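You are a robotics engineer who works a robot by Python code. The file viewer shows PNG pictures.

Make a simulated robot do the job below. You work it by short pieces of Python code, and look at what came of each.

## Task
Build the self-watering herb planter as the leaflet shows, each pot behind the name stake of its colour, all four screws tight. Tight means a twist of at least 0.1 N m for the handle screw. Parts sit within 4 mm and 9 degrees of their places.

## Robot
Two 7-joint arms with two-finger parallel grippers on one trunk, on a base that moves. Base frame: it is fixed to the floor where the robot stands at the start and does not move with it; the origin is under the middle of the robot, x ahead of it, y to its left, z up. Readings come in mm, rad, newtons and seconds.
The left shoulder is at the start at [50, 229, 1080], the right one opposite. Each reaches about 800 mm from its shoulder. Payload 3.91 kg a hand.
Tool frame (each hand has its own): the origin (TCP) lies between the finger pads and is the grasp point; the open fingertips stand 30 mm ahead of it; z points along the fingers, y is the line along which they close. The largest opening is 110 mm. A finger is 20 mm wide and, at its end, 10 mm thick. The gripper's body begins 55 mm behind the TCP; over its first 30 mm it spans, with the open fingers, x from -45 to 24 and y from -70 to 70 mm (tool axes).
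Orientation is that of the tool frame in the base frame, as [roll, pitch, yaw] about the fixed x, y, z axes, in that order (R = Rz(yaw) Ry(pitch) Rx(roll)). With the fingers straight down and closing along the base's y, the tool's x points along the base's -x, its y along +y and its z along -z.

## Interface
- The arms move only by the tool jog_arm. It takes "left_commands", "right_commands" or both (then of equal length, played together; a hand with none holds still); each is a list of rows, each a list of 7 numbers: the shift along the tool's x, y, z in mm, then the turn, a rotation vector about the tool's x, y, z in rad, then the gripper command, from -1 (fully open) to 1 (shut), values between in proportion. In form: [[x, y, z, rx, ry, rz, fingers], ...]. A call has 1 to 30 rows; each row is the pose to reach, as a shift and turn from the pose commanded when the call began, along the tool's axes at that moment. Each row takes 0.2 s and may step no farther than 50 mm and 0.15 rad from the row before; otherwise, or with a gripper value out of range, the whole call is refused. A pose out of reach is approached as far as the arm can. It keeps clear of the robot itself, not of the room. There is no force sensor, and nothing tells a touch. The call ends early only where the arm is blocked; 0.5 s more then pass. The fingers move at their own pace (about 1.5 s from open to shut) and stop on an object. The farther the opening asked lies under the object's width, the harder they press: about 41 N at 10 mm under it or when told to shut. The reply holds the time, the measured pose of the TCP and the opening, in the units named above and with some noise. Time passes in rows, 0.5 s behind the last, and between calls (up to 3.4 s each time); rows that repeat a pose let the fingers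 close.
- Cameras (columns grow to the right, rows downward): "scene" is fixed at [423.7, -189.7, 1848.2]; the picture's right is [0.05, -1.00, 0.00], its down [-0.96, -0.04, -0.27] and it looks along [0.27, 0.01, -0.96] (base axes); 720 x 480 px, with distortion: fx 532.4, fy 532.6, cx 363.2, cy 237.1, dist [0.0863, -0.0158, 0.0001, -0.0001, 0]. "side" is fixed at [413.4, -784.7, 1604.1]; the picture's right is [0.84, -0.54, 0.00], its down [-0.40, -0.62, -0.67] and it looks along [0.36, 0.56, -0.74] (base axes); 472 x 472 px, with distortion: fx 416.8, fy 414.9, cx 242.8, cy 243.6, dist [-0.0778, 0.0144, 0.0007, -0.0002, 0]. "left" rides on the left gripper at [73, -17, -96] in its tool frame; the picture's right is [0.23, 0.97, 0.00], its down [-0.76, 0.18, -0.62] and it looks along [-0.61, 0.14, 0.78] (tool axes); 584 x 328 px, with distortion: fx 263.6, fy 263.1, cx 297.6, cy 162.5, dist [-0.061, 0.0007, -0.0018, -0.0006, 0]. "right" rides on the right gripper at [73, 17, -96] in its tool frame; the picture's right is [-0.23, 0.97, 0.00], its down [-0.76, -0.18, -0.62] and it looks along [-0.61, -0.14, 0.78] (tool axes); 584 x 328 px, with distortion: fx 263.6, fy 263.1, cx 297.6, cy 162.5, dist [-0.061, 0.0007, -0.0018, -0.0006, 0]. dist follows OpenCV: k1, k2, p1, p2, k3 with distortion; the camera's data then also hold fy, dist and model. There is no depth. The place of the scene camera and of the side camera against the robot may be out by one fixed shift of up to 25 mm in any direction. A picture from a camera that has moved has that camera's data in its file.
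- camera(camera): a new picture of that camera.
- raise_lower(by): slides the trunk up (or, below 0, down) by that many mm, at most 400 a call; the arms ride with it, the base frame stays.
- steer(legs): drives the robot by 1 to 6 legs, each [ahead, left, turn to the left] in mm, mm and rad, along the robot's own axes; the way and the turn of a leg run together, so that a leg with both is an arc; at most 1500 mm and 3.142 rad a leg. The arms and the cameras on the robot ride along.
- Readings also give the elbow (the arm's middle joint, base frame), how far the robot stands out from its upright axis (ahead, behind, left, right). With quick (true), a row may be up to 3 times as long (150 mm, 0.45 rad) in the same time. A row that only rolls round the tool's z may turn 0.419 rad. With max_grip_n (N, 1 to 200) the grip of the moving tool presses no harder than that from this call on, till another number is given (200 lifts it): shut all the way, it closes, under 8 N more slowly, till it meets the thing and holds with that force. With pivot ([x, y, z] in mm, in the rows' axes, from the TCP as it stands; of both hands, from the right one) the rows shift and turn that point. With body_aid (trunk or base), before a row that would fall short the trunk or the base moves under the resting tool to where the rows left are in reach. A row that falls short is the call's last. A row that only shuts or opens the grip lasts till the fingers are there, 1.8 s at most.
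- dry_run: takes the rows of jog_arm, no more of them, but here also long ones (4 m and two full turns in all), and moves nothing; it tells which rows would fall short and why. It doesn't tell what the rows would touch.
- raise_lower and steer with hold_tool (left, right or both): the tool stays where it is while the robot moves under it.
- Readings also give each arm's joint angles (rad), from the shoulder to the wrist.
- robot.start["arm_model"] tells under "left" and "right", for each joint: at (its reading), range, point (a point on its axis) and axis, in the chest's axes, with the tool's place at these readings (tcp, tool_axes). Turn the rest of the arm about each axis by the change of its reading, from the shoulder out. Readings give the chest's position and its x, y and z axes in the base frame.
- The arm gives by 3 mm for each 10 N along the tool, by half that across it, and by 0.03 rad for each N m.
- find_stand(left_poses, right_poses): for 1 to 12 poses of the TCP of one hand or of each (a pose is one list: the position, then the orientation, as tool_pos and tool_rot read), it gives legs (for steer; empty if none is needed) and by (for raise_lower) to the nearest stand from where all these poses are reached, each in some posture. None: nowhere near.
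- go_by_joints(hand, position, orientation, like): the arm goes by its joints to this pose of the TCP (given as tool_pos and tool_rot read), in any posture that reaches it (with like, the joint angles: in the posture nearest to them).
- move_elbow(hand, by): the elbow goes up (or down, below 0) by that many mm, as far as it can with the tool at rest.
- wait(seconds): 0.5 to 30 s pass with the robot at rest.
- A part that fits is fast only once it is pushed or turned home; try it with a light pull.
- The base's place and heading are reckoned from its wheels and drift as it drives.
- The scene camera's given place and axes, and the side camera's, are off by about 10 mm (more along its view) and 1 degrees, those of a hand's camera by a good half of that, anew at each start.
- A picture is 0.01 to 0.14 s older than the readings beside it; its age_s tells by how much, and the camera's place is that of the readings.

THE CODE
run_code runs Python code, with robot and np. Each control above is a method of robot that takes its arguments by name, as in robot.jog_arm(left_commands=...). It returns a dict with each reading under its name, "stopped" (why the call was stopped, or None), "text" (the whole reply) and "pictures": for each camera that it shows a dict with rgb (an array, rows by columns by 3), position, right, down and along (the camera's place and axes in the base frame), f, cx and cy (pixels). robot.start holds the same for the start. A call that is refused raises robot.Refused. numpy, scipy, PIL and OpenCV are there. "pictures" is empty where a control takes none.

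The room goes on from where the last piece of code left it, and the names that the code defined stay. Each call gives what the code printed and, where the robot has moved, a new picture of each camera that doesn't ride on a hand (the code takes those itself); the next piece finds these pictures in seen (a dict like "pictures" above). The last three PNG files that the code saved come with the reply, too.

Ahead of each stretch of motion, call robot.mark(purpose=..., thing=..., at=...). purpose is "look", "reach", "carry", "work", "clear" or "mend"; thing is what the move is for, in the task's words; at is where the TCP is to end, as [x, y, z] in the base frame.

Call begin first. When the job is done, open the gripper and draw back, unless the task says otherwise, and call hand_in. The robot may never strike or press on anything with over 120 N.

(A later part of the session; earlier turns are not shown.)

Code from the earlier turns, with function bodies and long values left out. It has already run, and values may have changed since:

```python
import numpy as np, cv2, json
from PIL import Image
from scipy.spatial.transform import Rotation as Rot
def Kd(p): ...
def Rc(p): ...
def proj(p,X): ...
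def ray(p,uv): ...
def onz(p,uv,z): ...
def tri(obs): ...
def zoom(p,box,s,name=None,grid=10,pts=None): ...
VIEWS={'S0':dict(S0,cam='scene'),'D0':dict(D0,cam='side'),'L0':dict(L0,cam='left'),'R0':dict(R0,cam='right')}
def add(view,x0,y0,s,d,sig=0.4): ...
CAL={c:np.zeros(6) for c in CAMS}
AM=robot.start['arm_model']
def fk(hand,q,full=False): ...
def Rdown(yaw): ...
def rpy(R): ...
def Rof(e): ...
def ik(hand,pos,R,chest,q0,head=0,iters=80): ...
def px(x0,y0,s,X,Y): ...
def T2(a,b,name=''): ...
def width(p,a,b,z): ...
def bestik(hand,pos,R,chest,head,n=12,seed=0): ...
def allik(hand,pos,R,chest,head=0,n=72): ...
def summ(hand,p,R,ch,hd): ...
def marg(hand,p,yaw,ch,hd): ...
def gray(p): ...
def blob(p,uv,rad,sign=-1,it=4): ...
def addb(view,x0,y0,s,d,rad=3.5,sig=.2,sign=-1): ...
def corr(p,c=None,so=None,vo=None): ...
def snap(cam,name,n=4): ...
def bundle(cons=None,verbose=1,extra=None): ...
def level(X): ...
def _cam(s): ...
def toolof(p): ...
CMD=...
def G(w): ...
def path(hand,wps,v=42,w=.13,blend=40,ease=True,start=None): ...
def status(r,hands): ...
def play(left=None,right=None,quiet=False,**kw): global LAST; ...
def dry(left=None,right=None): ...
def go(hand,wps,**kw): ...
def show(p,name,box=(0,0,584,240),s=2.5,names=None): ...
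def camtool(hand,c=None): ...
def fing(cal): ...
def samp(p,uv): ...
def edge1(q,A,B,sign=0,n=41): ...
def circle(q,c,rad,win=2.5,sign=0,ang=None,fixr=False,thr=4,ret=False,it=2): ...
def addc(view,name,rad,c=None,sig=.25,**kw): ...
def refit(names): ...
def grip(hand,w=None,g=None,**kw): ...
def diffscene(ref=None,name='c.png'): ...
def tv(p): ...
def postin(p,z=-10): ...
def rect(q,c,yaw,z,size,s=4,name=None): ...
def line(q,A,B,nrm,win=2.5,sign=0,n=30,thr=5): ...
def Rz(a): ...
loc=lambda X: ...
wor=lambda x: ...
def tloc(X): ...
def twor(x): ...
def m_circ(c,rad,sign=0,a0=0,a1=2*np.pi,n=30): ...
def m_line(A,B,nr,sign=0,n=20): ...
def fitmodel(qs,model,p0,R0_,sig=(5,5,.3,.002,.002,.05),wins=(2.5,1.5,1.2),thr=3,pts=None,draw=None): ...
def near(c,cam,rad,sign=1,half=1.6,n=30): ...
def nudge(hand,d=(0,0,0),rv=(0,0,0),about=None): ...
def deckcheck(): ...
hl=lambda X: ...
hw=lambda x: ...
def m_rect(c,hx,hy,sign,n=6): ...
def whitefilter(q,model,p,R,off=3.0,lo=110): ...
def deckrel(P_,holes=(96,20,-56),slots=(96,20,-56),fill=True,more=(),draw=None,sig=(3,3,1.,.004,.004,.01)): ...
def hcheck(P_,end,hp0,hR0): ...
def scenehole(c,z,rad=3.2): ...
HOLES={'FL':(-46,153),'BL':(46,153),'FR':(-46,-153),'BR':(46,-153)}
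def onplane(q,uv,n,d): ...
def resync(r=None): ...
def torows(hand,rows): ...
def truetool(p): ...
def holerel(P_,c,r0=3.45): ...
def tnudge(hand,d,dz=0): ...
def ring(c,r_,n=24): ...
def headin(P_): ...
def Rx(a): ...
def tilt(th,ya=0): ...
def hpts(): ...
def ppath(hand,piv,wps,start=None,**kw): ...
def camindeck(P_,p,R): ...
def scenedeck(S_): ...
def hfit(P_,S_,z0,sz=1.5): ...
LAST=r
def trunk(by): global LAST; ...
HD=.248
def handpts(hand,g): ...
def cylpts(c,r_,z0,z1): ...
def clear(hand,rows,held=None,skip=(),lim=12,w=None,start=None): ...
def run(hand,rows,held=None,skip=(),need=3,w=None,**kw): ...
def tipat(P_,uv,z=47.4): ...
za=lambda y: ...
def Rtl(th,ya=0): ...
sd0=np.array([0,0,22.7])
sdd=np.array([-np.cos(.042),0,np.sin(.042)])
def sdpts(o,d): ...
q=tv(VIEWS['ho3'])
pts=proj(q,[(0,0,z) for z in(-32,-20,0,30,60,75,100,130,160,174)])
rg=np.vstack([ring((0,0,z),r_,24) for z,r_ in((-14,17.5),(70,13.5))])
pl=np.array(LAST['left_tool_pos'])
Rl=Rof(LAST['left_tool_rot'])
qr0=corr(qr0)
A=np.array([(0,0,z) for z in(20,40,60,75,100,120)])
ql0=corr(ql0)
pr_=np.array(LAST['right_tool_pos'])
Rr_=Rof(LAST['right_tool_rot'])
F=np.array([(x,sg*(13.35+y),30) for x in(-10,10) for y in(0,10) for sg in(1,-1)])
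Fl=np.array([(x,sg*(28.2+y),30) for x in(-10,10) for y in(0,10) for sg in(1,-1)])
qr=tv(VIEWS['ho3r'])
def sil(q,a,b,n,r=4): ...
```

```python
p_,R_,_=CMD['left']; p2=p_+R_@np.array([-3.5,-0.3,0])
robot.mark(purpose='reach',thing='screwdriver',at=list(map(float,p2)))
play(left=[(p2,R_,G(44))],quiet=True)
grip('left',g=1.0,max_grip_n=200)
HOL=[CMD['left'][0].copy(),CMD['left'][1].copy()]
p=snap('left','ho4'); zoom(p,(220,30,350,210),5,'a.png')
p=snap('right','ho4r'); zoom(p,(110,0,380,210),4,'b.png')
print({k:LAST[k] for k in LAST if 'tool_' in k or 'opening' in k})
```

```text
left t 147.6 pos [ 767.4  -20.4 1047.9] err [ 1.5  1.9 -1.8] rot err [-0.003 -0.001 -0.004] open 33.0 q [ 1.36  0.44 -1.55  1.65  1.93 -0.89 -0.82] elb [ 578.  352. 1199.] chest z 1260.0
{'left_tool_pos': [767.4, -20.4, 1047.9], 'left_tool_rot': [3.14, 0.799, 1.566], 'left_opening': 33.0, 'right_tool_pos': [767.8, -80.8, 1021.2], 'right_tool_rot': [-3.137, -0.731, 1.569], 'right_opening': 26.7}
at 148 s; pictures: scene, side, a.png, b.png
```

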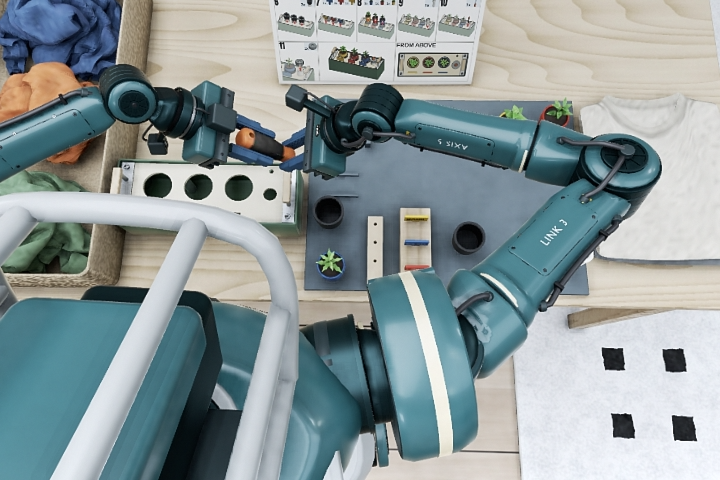

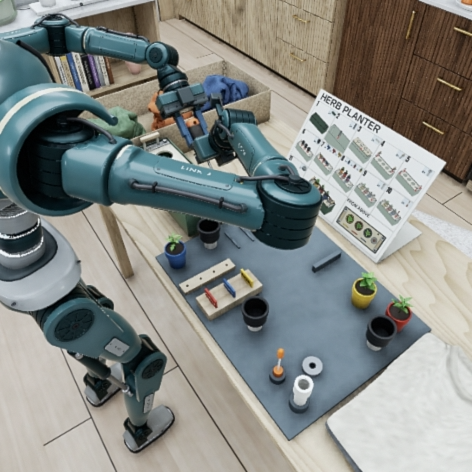

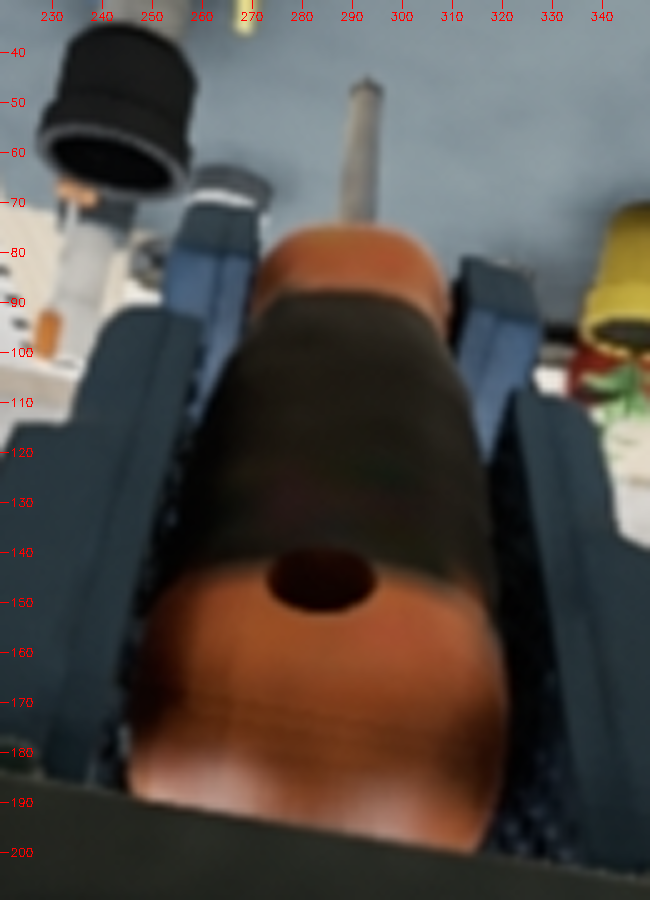

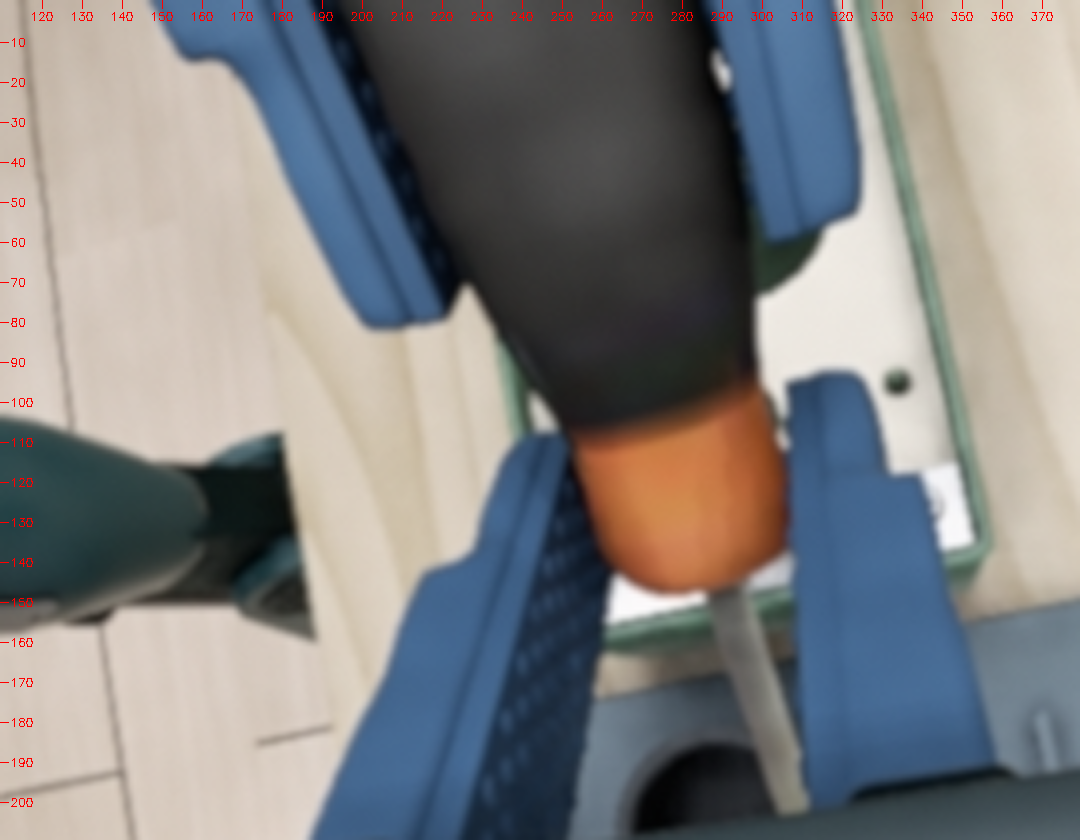

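```python
print(AM['left']['range'])
ch=np.array(LAST['chest position']); q0=np.array(LAST['left_joint angles'])
SCW={k:twor((v[0],v[1],862.3)) for k,v in HOLES.items()}; print(SCW)
for k,w in SCW.items():
    for z in(1036,1075):
        q,e,el=ik('left',[w[0],w[1],z],Rdown(-np.pi/2),ch,q0,HD); print(k,z,np.round(q,2),round(e,4),np.round(el))
    summ('left',[round(w[0]),round(w[1]),1036],Rdown(-np.pi/2),ch,HD)
q0r=np.array(LAST['right_joint angles'])
for P_,th in(((755,-150,915),78),((755,-160,940),70),((755,-160,960),62)):
    q,e,el=ik('right',P_,Rtl(th),ch,q0r,HD); print(P_,th,np.round(q,2),round(e,4),np.round(el))
    t_=camtool('right'); R_=Rtl(th); c=dict(t_); c['position']=np.array(P_)+R_@t_['position']
    for n in('right','down','along'): c[n]=R_@t_[n]
    print('  cam',np.round(c['position']),np.round(proj(c,list(SCW.values()))).tolist(),np.round(np.linalg.norm(np.array(list(SCW.values()))-c['position'],axis=1)))
print(AM['right']['range'])
```

```text
[[-1.15192, 2.96706], [-0.40143, 2.56563], [-2.56563, 2.56563], [0.03491, 2.51327], [-2.86234, 2.86234], [-2.00713, 2.00713], [-3.00197, 3.00197]]
{'FL': array([700.87786809, 254.42374917, 862.3       ]), 'BL': array([792.84018644, 257.05661906, 862.3       ]), 'FR': array([709.6350223 , -51.45091839, 862.3       ]), 'BR': array([801.59734065, -48.81804849, 862.3       ])}
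FL 1036 [ 1.7   0.91 -1.85  1.94  1.59 -1.38 -0.79] 0.0 [ 477.  447. 1282.]
FL 1075 [ 1.77  0.92 -1.8   1.95  1.66 -1.46 -0.8 ] 0.0 [ 473.  447. 1296.]
[701, 254, 1036] d=377 | +1 n=18 mg=0.57 q=[1.7, 0.9, -1.8, 1.9, -1.6, 1.4, 2.3] ez=1282 | -1 n=18 mg=0.57 q=[1.7, 0.9, -1.8, 1.9, 1.6, -1.4, -0.8] ez=1282
BL 1036 [ 1.66  0.67 -1.8   1.53  1.65 -1.39 -0.97] 0.0 [ 537.  407. 1277.]
BL 1075 [ 1.72  0.68 -1.77  1.54  1.69 -1.47 -0.98] 0.0 [ 534.  407. 1293.]
[793, 257, 1036] d=467 | +1 n=18 mg=0.65 q=[1.7, 0.7, -1.9, 1.5, -1.5, 1.4, 2.2] ez=1288 | -1 n=18 mg=0.65 q=[1.7, 0.7, -1.9, 1.5, 1.7, -1.4, -1.0] ez=1288
FR 1036 [ 1.74  0.   -1.84  1.68  1.72 -1.28 -0.19] 0.0 [ 636.  228. 1308.]
FR 1075 [ 1.81  0.02 -1.79  1.68  1.79 -1.34 -0.2 ] 0.0 [ 632.  232. 1330.]
[710, -51, 1036] d=437 | +1 n=22 mg=0.44 q=[1.5, 0.0, -1.6, 1.7, -1.6, 1.5, 3.0] ez=1243 | -1 n=22 mg=0.44 q=[1.5, 0.0, -1.6, 1.7, 1.5, -1.5, -0.2] ez=1243
BR 1036 [ 1.68 -0.1  -1.84  1.26  1.77 -1.35 -0.5 ] 0.0 [ 643.  199. 1289.]
BR 1075 [ 1.75 -0.09 -1.79  1.26  1.81 -1.4  -0.51] 0.0 [ 640.  201. 1310.]
[802, -49, 1036] d=518 | +1 n=23 mg=0.33 q=[1.5, -0.1, -1.6, 1.3, -1.6, 1.5, 2.6] ez=1237 | -1 n=23 mg=0.33 q=[1.5, -0.1, -1.6, 1.3, 1.5, -1.5, -0.5] ez=1237
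(755, -150, 915) 78 [ 0.35  1.09 -1.04  1.67 -0.32  0.74 -2.12] 0.0 [ 575. -516. 1114.]
  cam [ 778. -228.  999.] [[257.0, -6.0], [312.0, -22.0], [246.0, 115.0], [353.0, 90.0]] [507. 504. 233. 226.]
(755, -160, 940) 70 [ 0.54  1.23 -1.21  1.82 -0.4   0.61 -1.96] 0.0 [ 584. -532. 1158.]
  cam [ 778. -226. 1034.] [[251.0, -31.0], [307.0, -48.0], [252.0, 108.0], [350.0, 85.0]] [516. 512. 254. 247.]
(755, -160, 960) 62 [ 0.77  1.3  -1.38  1.94 -0.64  0.53 -1.65] 0.0 [ 592. -538. 1188.]
  cam [ 778. -212. 1062.] [[242.0, -61.0], [301.0, -80.0], [253.0, 101.0], [348.0, 78.0]] [513. 510. 265. 259.]
[[-1.15192, 2.96706], [-0.40143, 2.56563], [-2.56563, 2.56563], [0.03491, 2.51327], [-2.86234, 2.86234], [-2.00713, 2.00713], [-3.00197, 3.00197]]
at 148 s; pictures: none, as the robot has not moved
```

```python
from scipy.spatial import cKDTree
TIP=np.array([0.5,0.5,173.]); 
heldL=sdpts(TIP,np.array([0,0,1.]))
sdl=np.vstack([heldL,[(0,0,z) for z in range(70,174,8)]])
def mutual(rl,rr):
    n=max(len(rl),len(rr)); rl=rl+[rl[-1]]*(n-len(rl)); rr=rr+[rr[-1]]*(n-len(rr)); out=[]
    for a,b in zip(rl,rr):
        A=np.vstack([handpts('left',G(33)),sdl])@a[1].T+a[0]; B=handpts('right',b[2])@b[1].T+b[0]
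        out.append(round(cKDTree(A).query(B)[0].min()))
    return out
PARK=(np.array([755,-160,940.]),Rtl(70))
pr0,Rr0,_=CMD['right']
robot.mark(purpose='clear',thing='screwdriver',at=list(map(float,PARK[0])))
grip('right',48,quiet=True)
rr=path('right',[(pr0-Rr0[:,2]*50,Rr0,G(48)),(np.array([758,-165,1010.]),Rtl(56),G(110)),(PARK[0],PARK[1],G(110))],v=[25,25,25],blend=25)
w=SCW['FR']; YA=-np.pi/2+0.9
endL=np.array([w[0],w[1],900+173.])
rl=[tuple(CMD['left'])]*2+path('left',[(endL,Rdown(YA),1.0)],v=30,w=.13)
print(mutual(rl,rr),len(rl),len(rr))
clear('left',rl,held=sdl,w=33,lim=40); clear('right',rr,lim=60)
print([np.round(a[0]+a[1]@TIP).tolist() for a in rl])
r=dry(left=rl,right=rr)
p=snap('left','ho5'); zoom(p,(220,30,350,210),5,'a.png'); print(LAST['left_opening'],LAST['right_opening'])
```

```text
[10, 22, 51, 59, 67, 71, 67, 63, 63, 66, 70, 74, 76] 13 9
  clearance left {'barR': (8.5, 10)} rows 13
  clearance right {} rows 9
[[766.0, -146.0, 928.0], [766.0, -146.0, 928.0], [767.0, -142.0, 924.0], [766.0, -134.0, 918.0], [764.0, -125.0, 912.0], [760.0, -116.0, 907.0], [755.0, -105.0, 903.0], [749.0, -95.0, 900.0], [741.0, -83.0, 898.0], [732.0, -72.0, 898.0], [721.0, -61.0, 898.0], [713.0, -54.0, 899.0], [710.0, -51.0, 900.0]]
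DRY every row is in reach
33.0 48.3
at 148 s; pictures: scene, side, a.png
```

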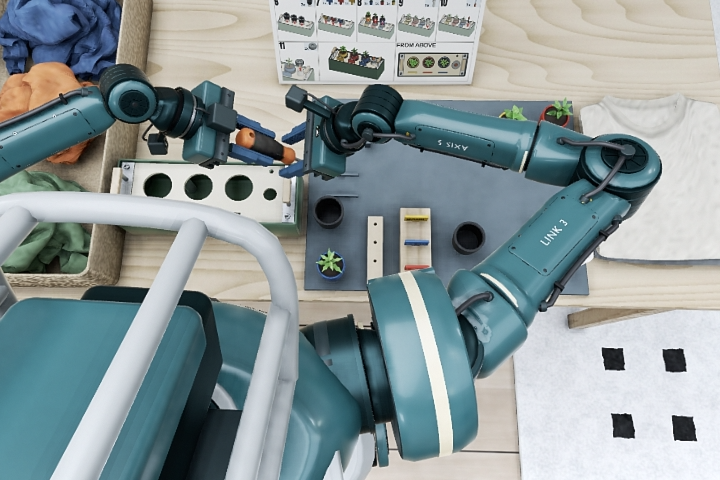

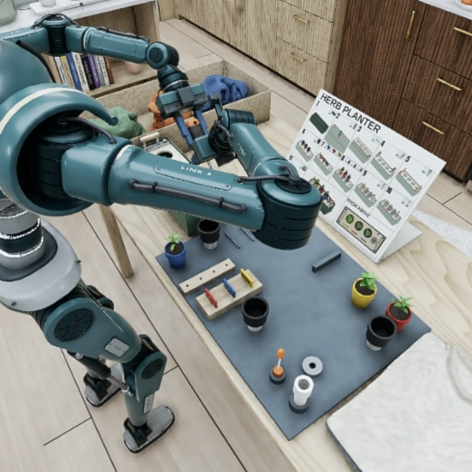

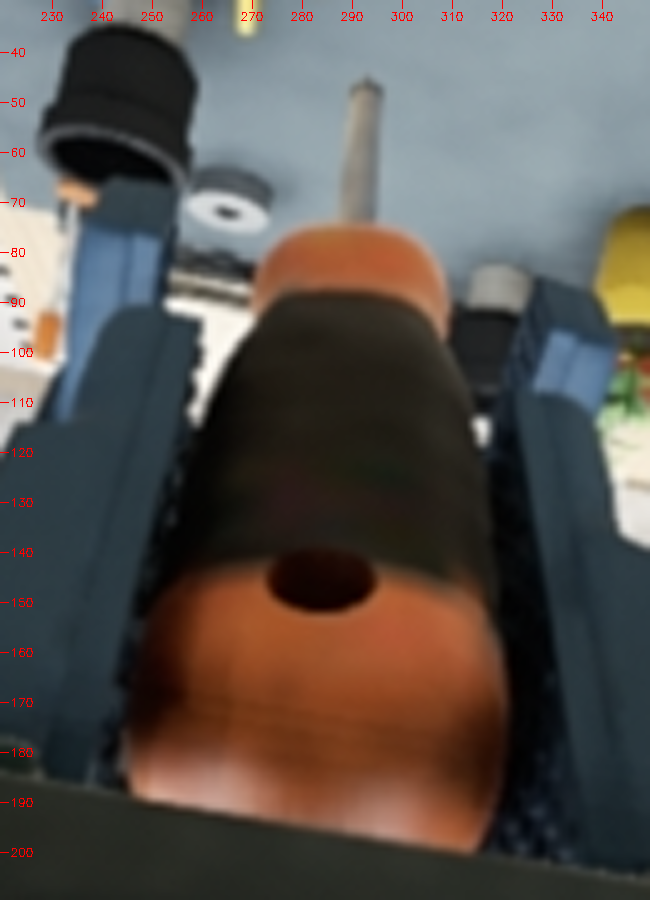

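```python
rl=[tuple(CMD['left'])]*2+ppath('left',TIP,[([w[0]+4,w[1]-16,925],Rot.from_matrix(CMD['left'][1]).as_matrix()@Rot.from_rotvec(.72*Rot.from_matrix(CMD['left'][1].T@Rdown(YA)).as_rotvec()).as_matrix()),([w[0],w[1],893],Rdown(YA))],v=30,w=.13,blend=25)
print(mutual(rl,rr),len(rl),len(rr))
c=clear('left',rl,held=sdl,w=33,lim=40); assert c>11
r=dry(left=rl,right=rr); assert 'every row' in r['text']
robot.mark(purpose='carry',thing='screwdriver',at=list(map(float,rl[-1][0])))
play(left=rl,right=rr)
p=snap('left','L4'); zoom(p,(240,10,350,110),8,'a.png')
p=snap('right','R48'); Image.fromarray(cv2.resize(p['rgb'],None,fx=2,fy=2,interpolation=cv2.INTER_CUBIC)).save('b.png')
zoom(p,(205,35,295,135),9,'c.png')
```

```text
[10, 22, 51, 53, 62, 59, 54, 55, 60, 68, 71, 75, 76] 13 9
  clearance left {'tank': (39.0, 12), 'barR': (13.8, 12)} rows 13
DRY every row is in reach
left t 151.5 pos [ 710.2  -53.1 1066.1] err [ 0.5 -0.9  0.1] rot err [0.002 0.004 0.001] open 33.0 q [ 1.86 -0.01 -1.86  1.68  1.84 -1.27  0.69] elb [ 631.  223. 1341.] chest z 1258.7
right t 151.5 pos [ 756.7 -161.8  940.1] err [ 1.7 -1.8  0.1] rot err [-0.002  0.001 -0.   ] open 110.0 q [ 0.64  1.24 -1.32  1.83 -0.34  0.6  -2.  ] elb [ 590. -531. 1167.] chest z 1258.7
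at 151 s; pictures: scene, side, a.png, b.png, c.png
```

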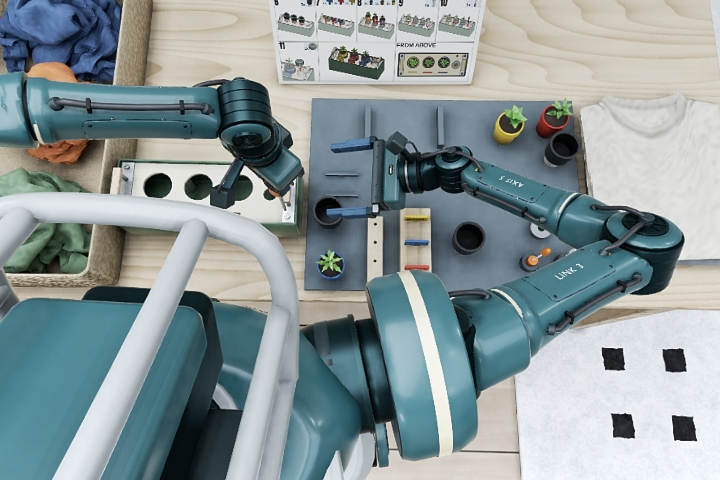

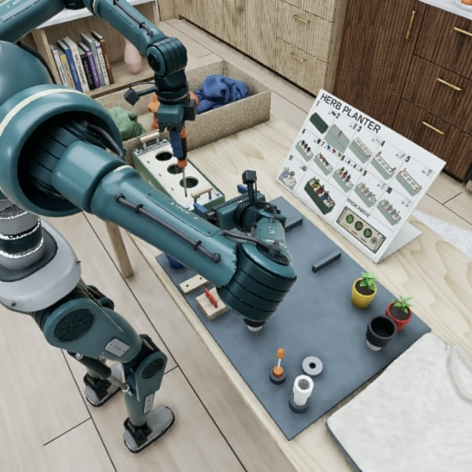

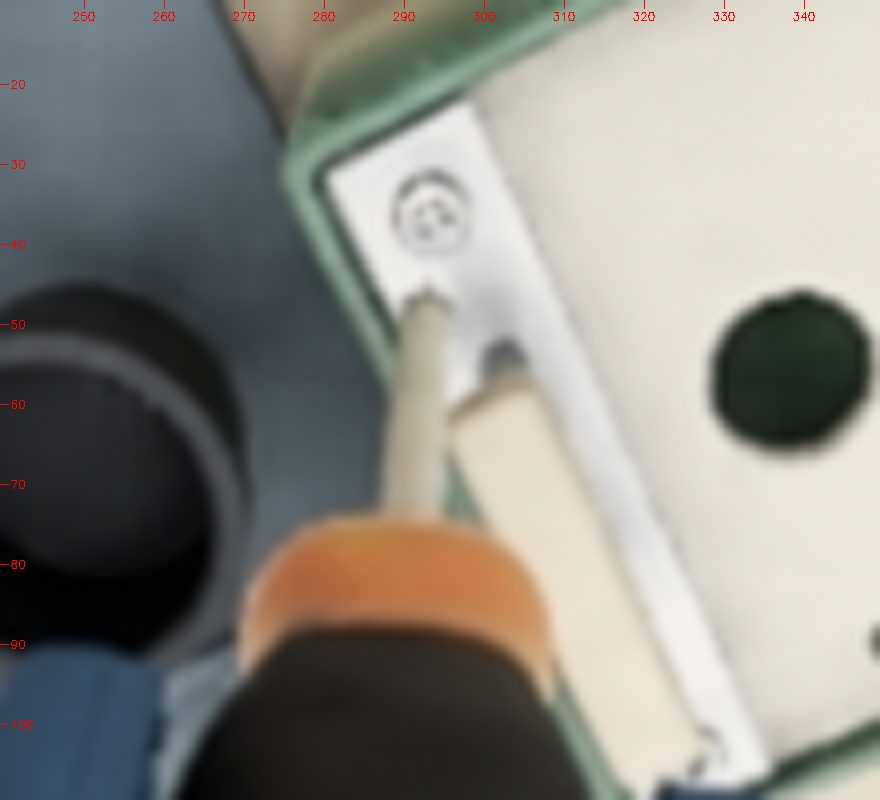

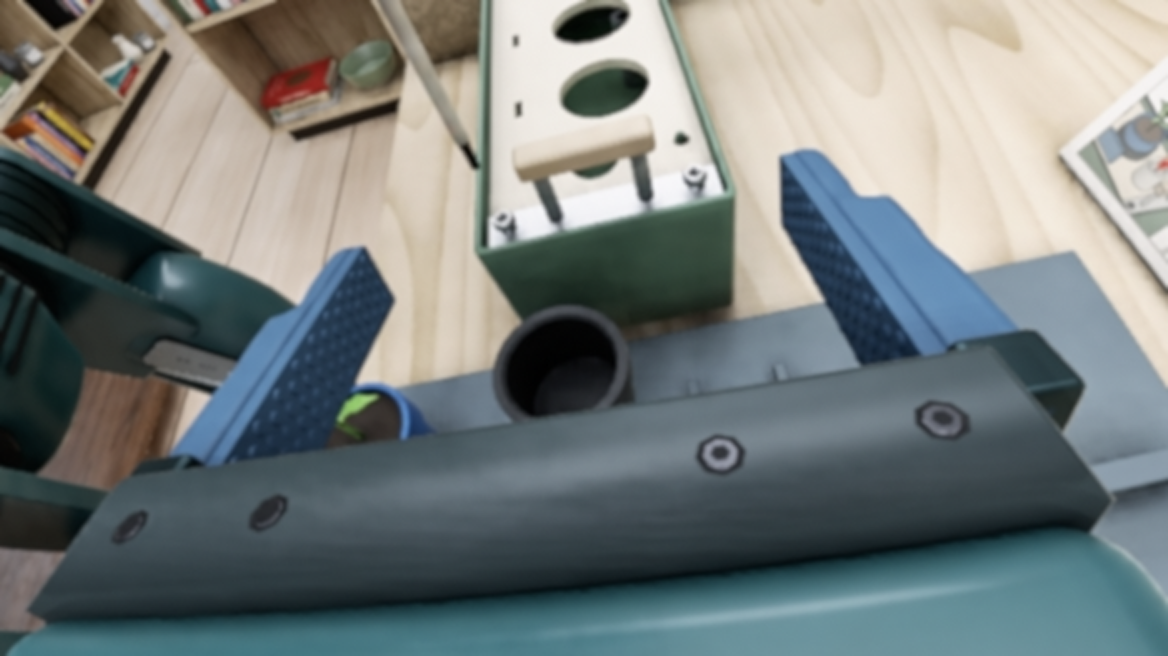

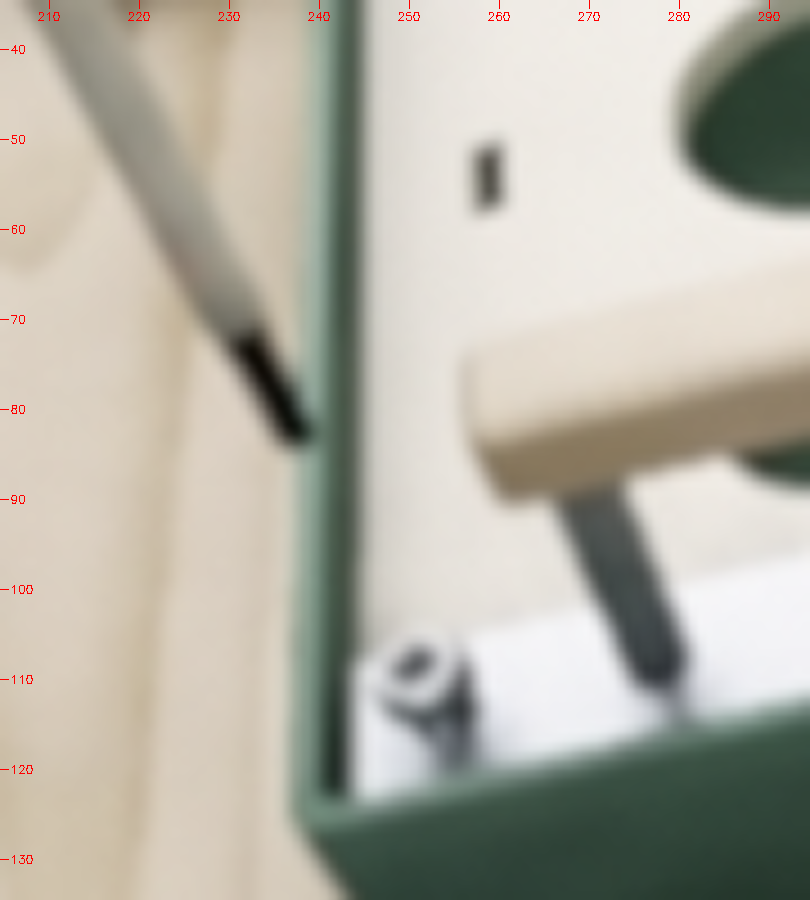

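```python
pL=snap('left','L4',16); pR=snap('right','R48',16)
def nost(p):
    q=dict(p); q.pop('stand',None); return corr(q)
qL,qR=nost(pL),nost(pR)
head,res=tri([(qL,np.array([293.4,36.4])),(qR,np.array([250.7,108.5]))]); print('head',head,res)
tip,res=tri([(qL,np.array([292.9,46.6])),(qR,np.array([237.7,82.8]))]); print('tip',tip,res)
pl,Rl=toolof(pL); print('tool',pl,'tip in tool',(tip-pl)@Rl)
zoom(pL,(280,25,306,60),24,'a.png',grid=5); zoom(pR,(222,62,262,122),16,'b.png',grid=5)
```

```text
head [709.04242397 -51.69528921 860.25769954] [array([-0., -0.]), array([ 0., -0.])]
tip [710.60010203 -52.69823496 893.65592243] [array([-0.3, -0.2]), array([ 0.3, -0.2])]
tool [ 710.58084385  -53.15419856 1066.2527864 ] tip in tool [1.29778052e-01 2.56989841e-01 1.72597227e+02]
at 151 s; pictures: a.png, b.png
```

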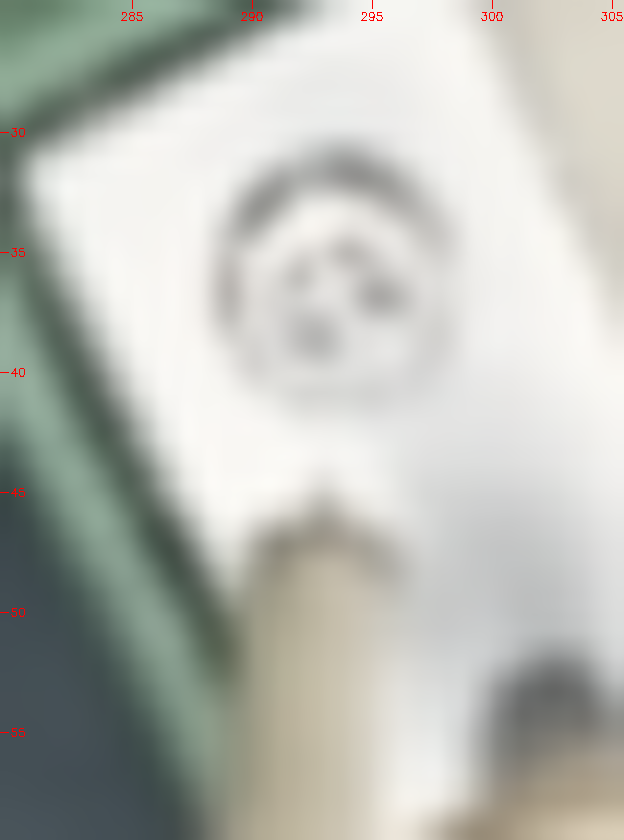

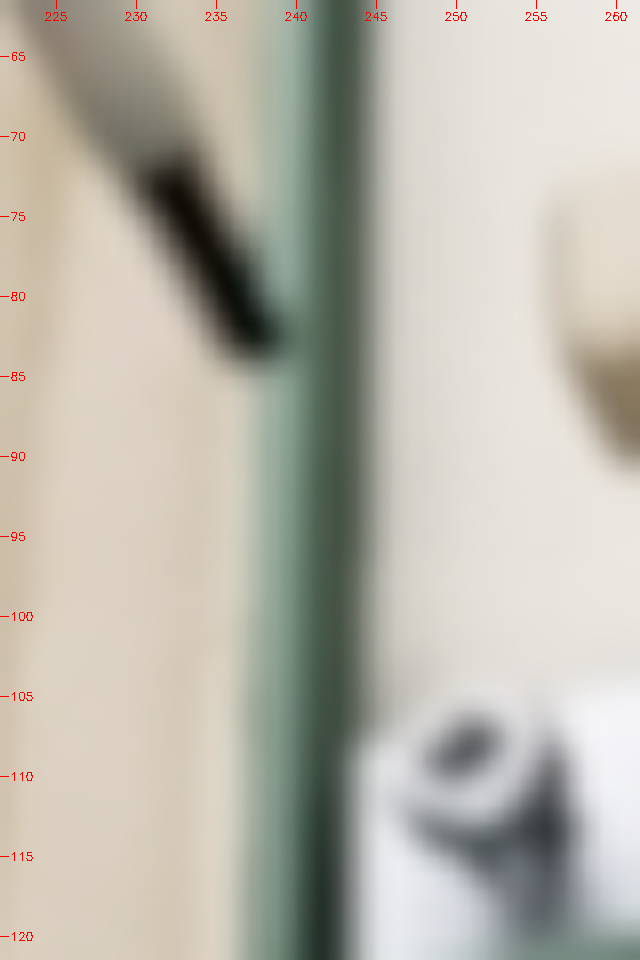

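```python
TIP=np.array([0.13,0.26,172.6])
def yawof(R): return np.arctan2(-R[1,0],-R[0,0])
def rollrows(dyaw,d=(0,0,0),step=.4,start=None,ease=True,g=None):
    p,R,g0=start or CMD['left']; n=max(1,int(np.ceil(abs(dyaw)/step)))
    while True:
        wt=np.r_[.6,np.ones(n-2),.6] if ease and n>=3 else np.ones(n)
        if abs(dyaw)/wt.sum()<=step: break
        n+=1
    s=np.cumsum(wt)/wt.sum()
    return [(p+np.array(d,float)*a,R@Rz(-dyaw*a),g0 if g is None else g) for a in s]
d=np.r_[(head-tip)[:2],-29.]
rows=rollrows(2.05,d,step=.33)
print(len(rows)); r=dry(left=rows); print(mutual(rows,[tuple(CMD['right'])]))
robot.mark(purpose='carry',thing='screwdriver',at=list(map(float,rows[-1][0])))
try:
    play(left=rows)
except robot.Refused as e: print('refused',e)
```

```text
8
DRY every row is in reach
[76, 75, 75, 75, 74, 72, 71, 66]
refused row 1 steps farther than a row can; nothing moved
at 151 s; pictures: scene, side
```

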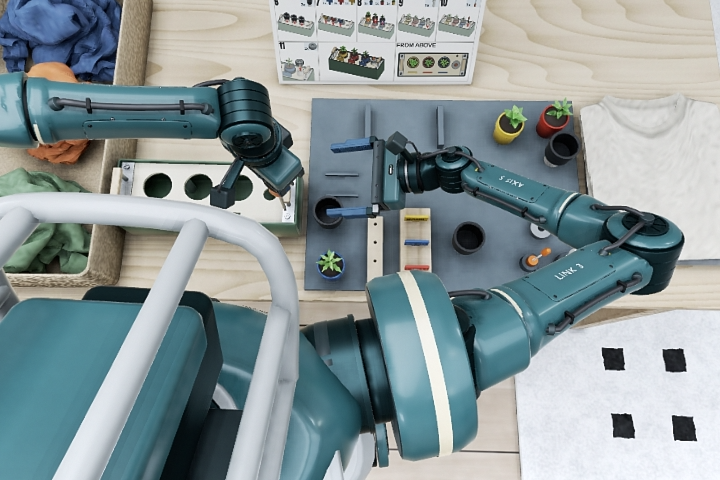

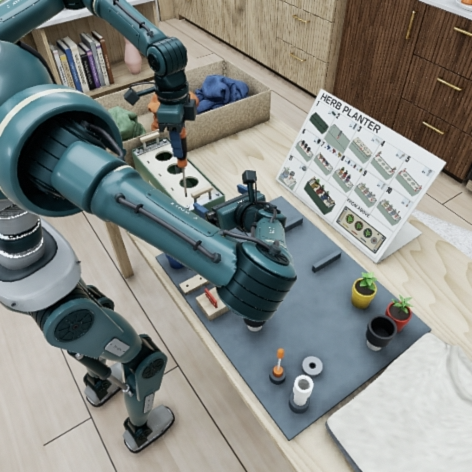

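```python
rows=rollrows(2.05,d,step=.147)
play(left=rows)
pL=snap('left','L5',12); pR=snap('right','R49',12)
zoom(pL,(278,28,308,64),24,'a.png',grid=5); zoom(pR,(230,80,270,125),20,'b.png',grid=5)
```

```text
left t 155.0 pos [ 708.7  -52.5 1036.5] err [ 0.5 -1.3 -0.5] rot err [ 0.    -0.004  0.002] open 33.0 q [ 1.98 -0.1  -2.07  1.68  1.98 -1.03  2.69] elb [ 621.  198. 1371.] chest z 1259.7
at 155 s; pictures: scene, side, a.png, b.png
```

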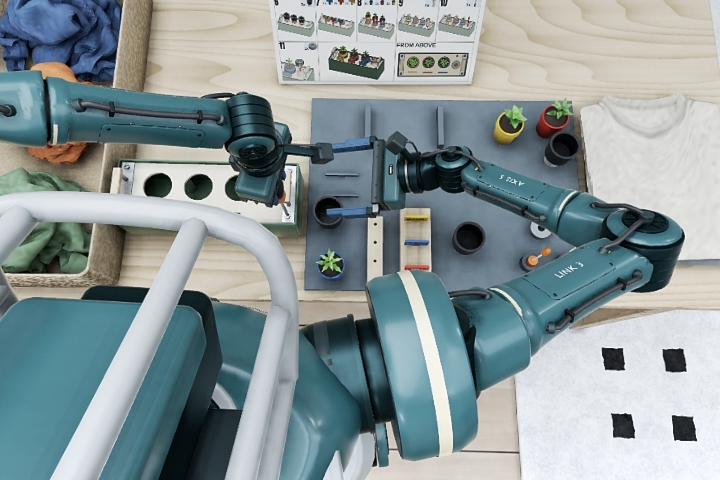

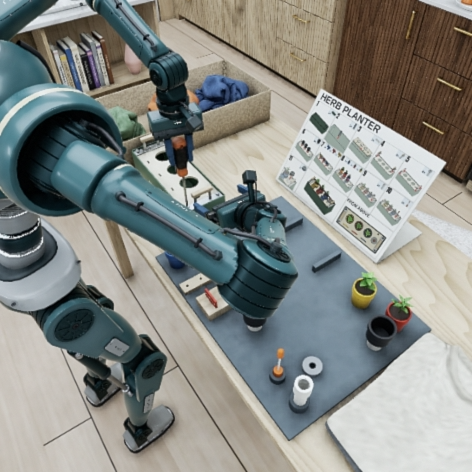

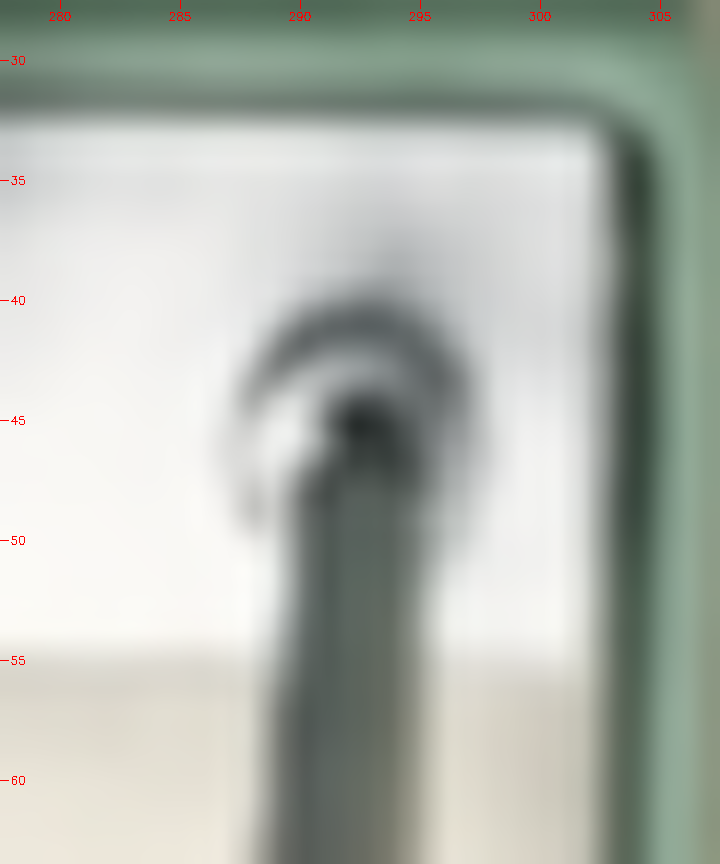

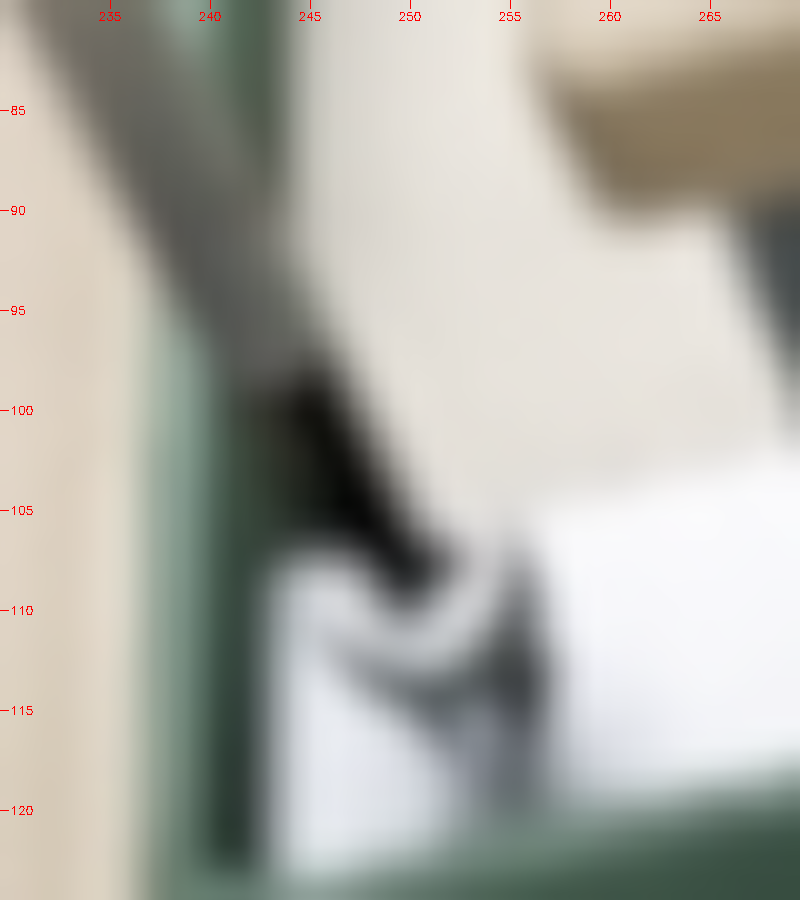

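```python
def ls(tag=''):
    r=LAST; p=np.array(r['left_tool_pos']); R=Rof(r['left_tool_rot']); c=CMD['left']
    print(tag,'t',r['clock'],'tip',np.round(p+R@TIP,1),'cmd tip',np.round(c[0]+c[1]@TIP,1),'rot err',np.round(Rot.from_matrix(R@c[1].T).as_rotvec(),3),'yaw',round(yawof(c[1]),3),'j7',r['left_joint angles'][6],'open',r['left_opening'],'elb z',r['left_elbow'][2],'chest',r['chest position'][2])
ls('before')
p_,R_,g_=CMD['left']
rows=[(p_+[.6,0,-1.],R_,g_),(p_+[.6,0,-3.5],R_,g_),(p_+[.6,0,-5.5],R_,g_)]
robot.mark(purpose='work',thing='handle screw',at=list(map(float,rows[-1][0])))
play(left=rows,quiet=True); ls('down')
pL=snap('left','L6',12); pR=snap('right','R50',12)
zoom(pL,(278,28,308,64),24,'a.png',grid=5); zoom(pR,(230,80,270,125),20,'b.png',grid=5)
```

```text
before t 155.0 tip [709.1 -52.5 863.9] cmd tip [707.9 -51.2 864.4] rot err [ 0.    -0.004  0.002] yaw 1.379 j7 2.693 open 33.0 elb z 1370.6 chest 1259.7
down t 155.8 tip [709.3 -49.8 860.6] cmd tip [708.5 -51.2 858.9] rot err [ 0.006 -0.005  0.001] yaw 1.379 j7 2.693 open 33.0 elb z 1372.0 chest 1259.8
at 156 s; pictures: scene, side, a.png, b.png
```

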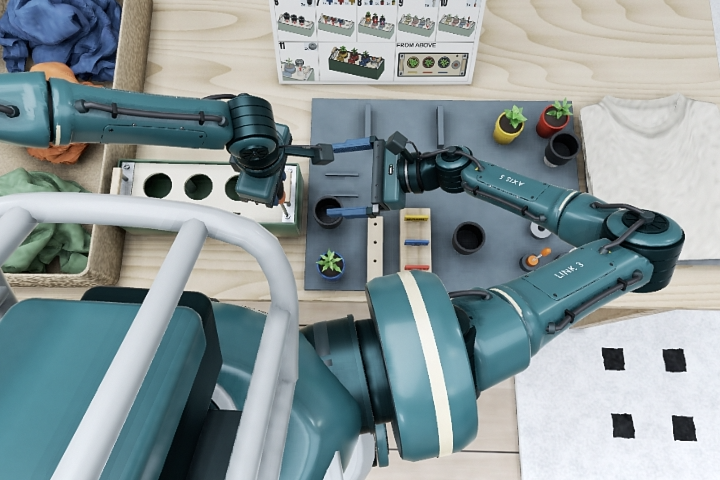

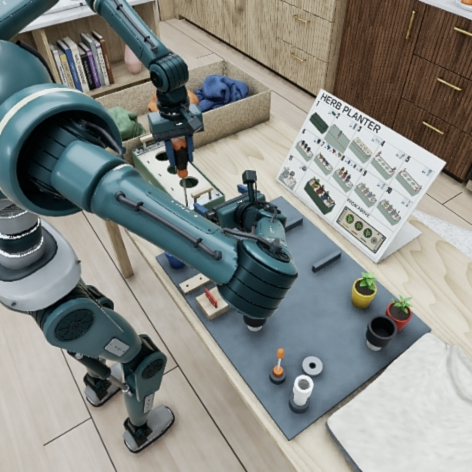

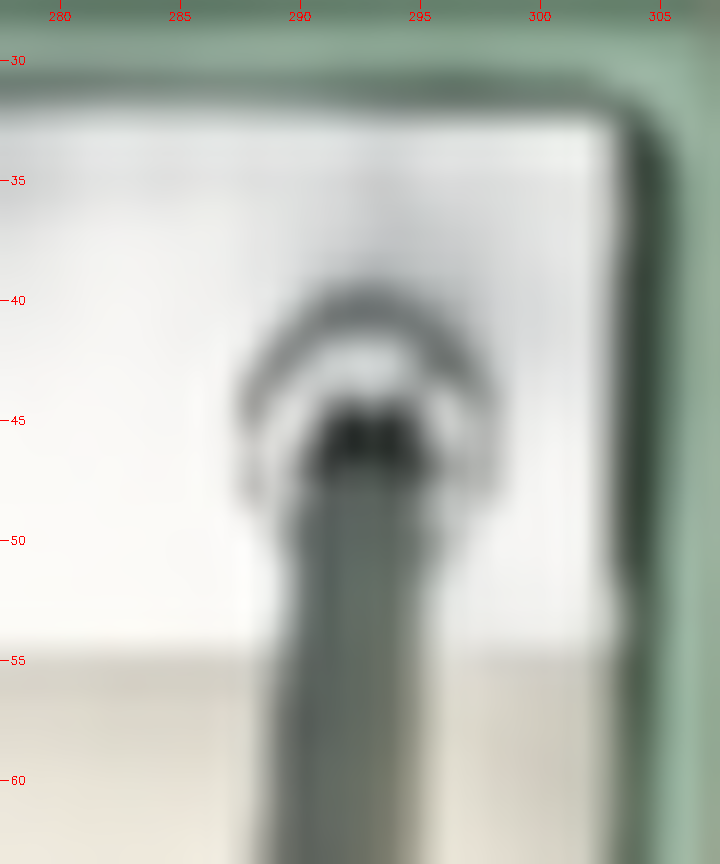

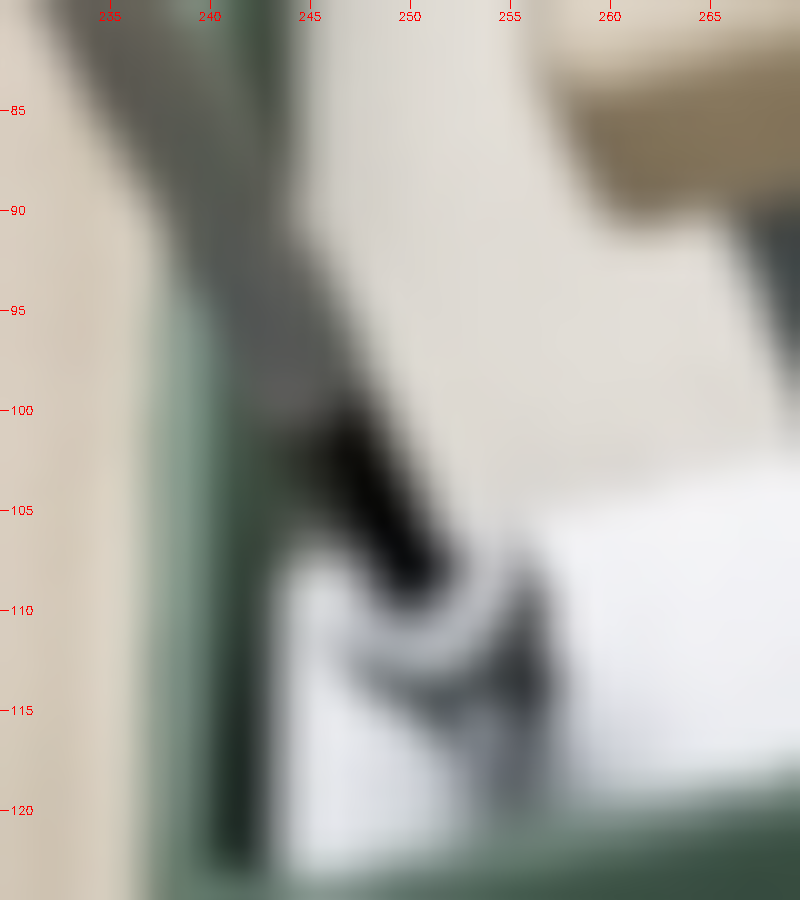

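```python
rows=rollrows(-1.9,step=.25)
robot.mark(purpose='work',thing='handle screw',at=list(map(float,rows[-1][0])))
play(left=rows,quiet=True); ls('turn 1.9')
pL=snap('left','L7',12); pR=snap('right','R51',12)
zoom(pL,(278,28,308,64),24,'a.png',grid=5); zoom(pR,(230,80,270,125),20,'b.png',grid=5)
```

```text
turn 1.9 t 158.1 tip [708.2 -53.  859. ] cmd tip [708.8 -50.9 858.9] rot err [-0.005  0.008 -0.004] yaw -0.521 j7 0.834 open 33.0 elb z 1324.5 chest 1256.2
at 158 s; pictures: scene, side, a.png, b.png
```

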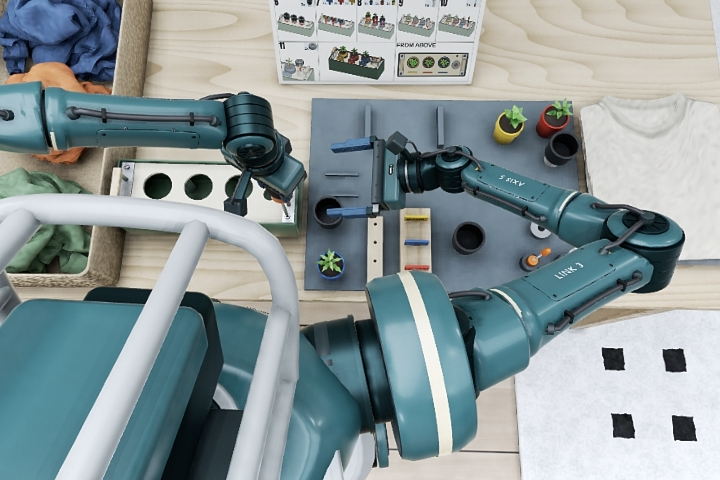

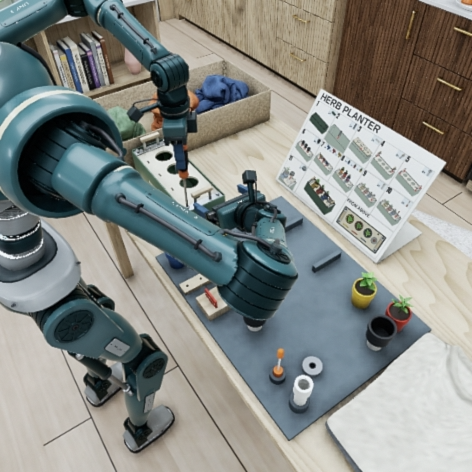

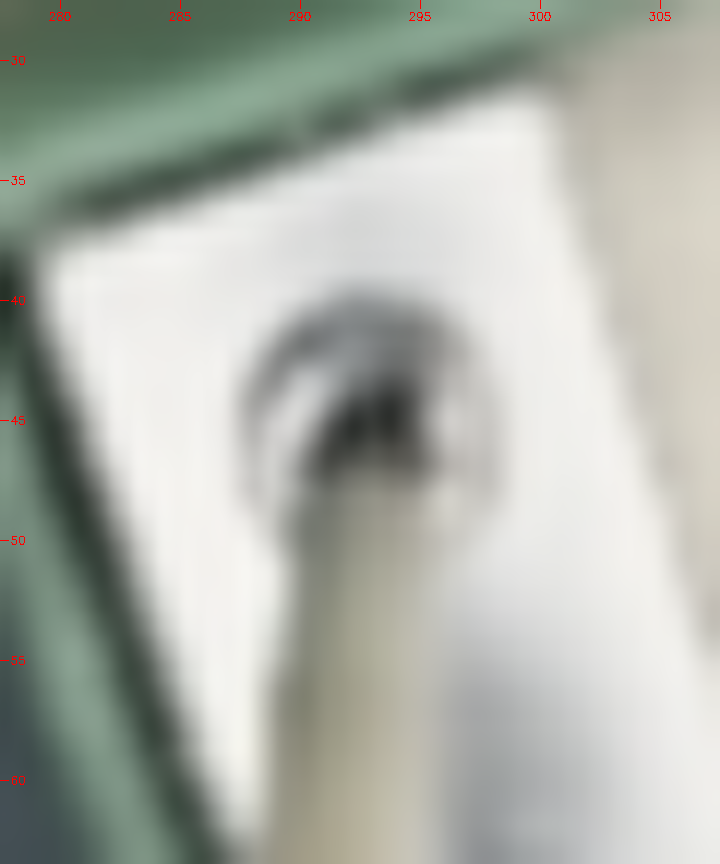

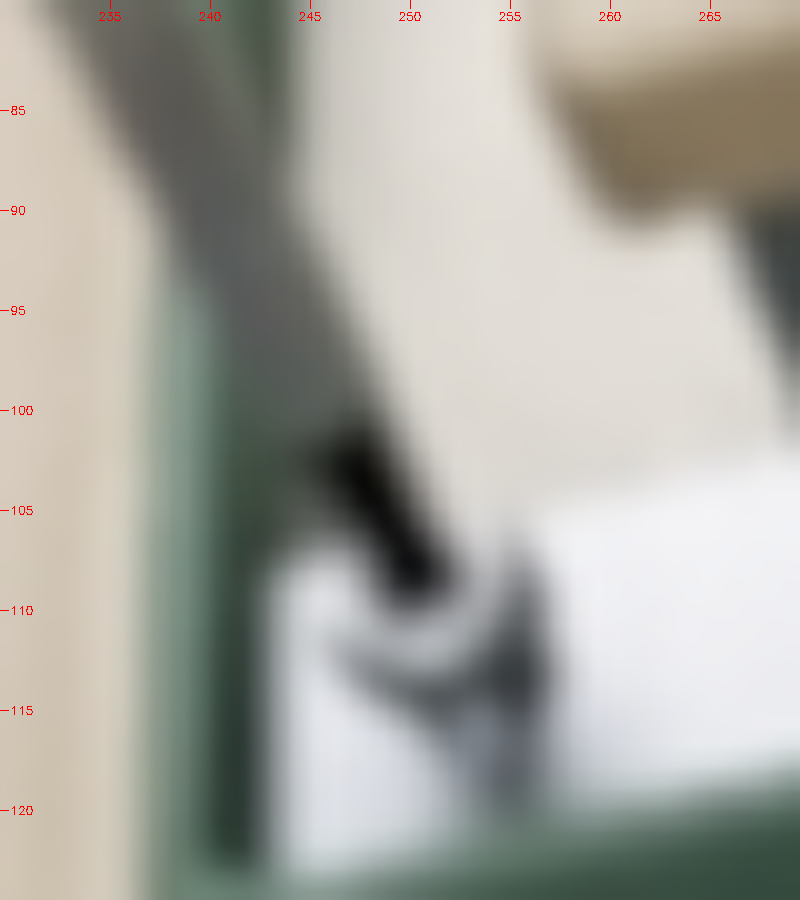

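```python
p_,R_,g_=CMD['left']
r0=(p_+[0,0,-2.5],R_,g_)
play(left=[r0],quiet=True); ls('press')
pR=snap('right','R52',12)
rows=rollrows(-3.5,d=(0,0,-.5),step=.35)
try: play(left=rows,quiet=True)
except robot.Refused as e:
    print('refused',e); play(left=rollrows(-3.5,step=.35),quiet=True)
ls('turn 3.5')
pL=snap('left','L8',12); pR=snap('right','R53',12)
zoom(pL,(278,28,308,64),24,'a.png',grid=5); 
Image.fromarray(np.hstack([zoom(VIEWS[n],(238,90,264,125),20,grid=5) for n in('R52','R53')])).save('b.png')
```

```text
press t 158.7 tip [708.  -52.5 859. ] cmd tip [708.8 -50.9 856.4] rot err [-0.002  0.008 -0.003] yaw -0.521 j7 0.836 open 33.0 elb z 1324.5 chest 1256.3
turn 3.5 t 161.3 tip [708.4 -50.1 859.2] cmd tip [708.6 -51.4 855.9] rot err [ 0.008  0.003 -0.003] yaw 2.262 j7 -2.628 open 33.0 elb z 1287.4 chest 1261.0
at 161 s; pictures: scene, side, a.png, b.png
```

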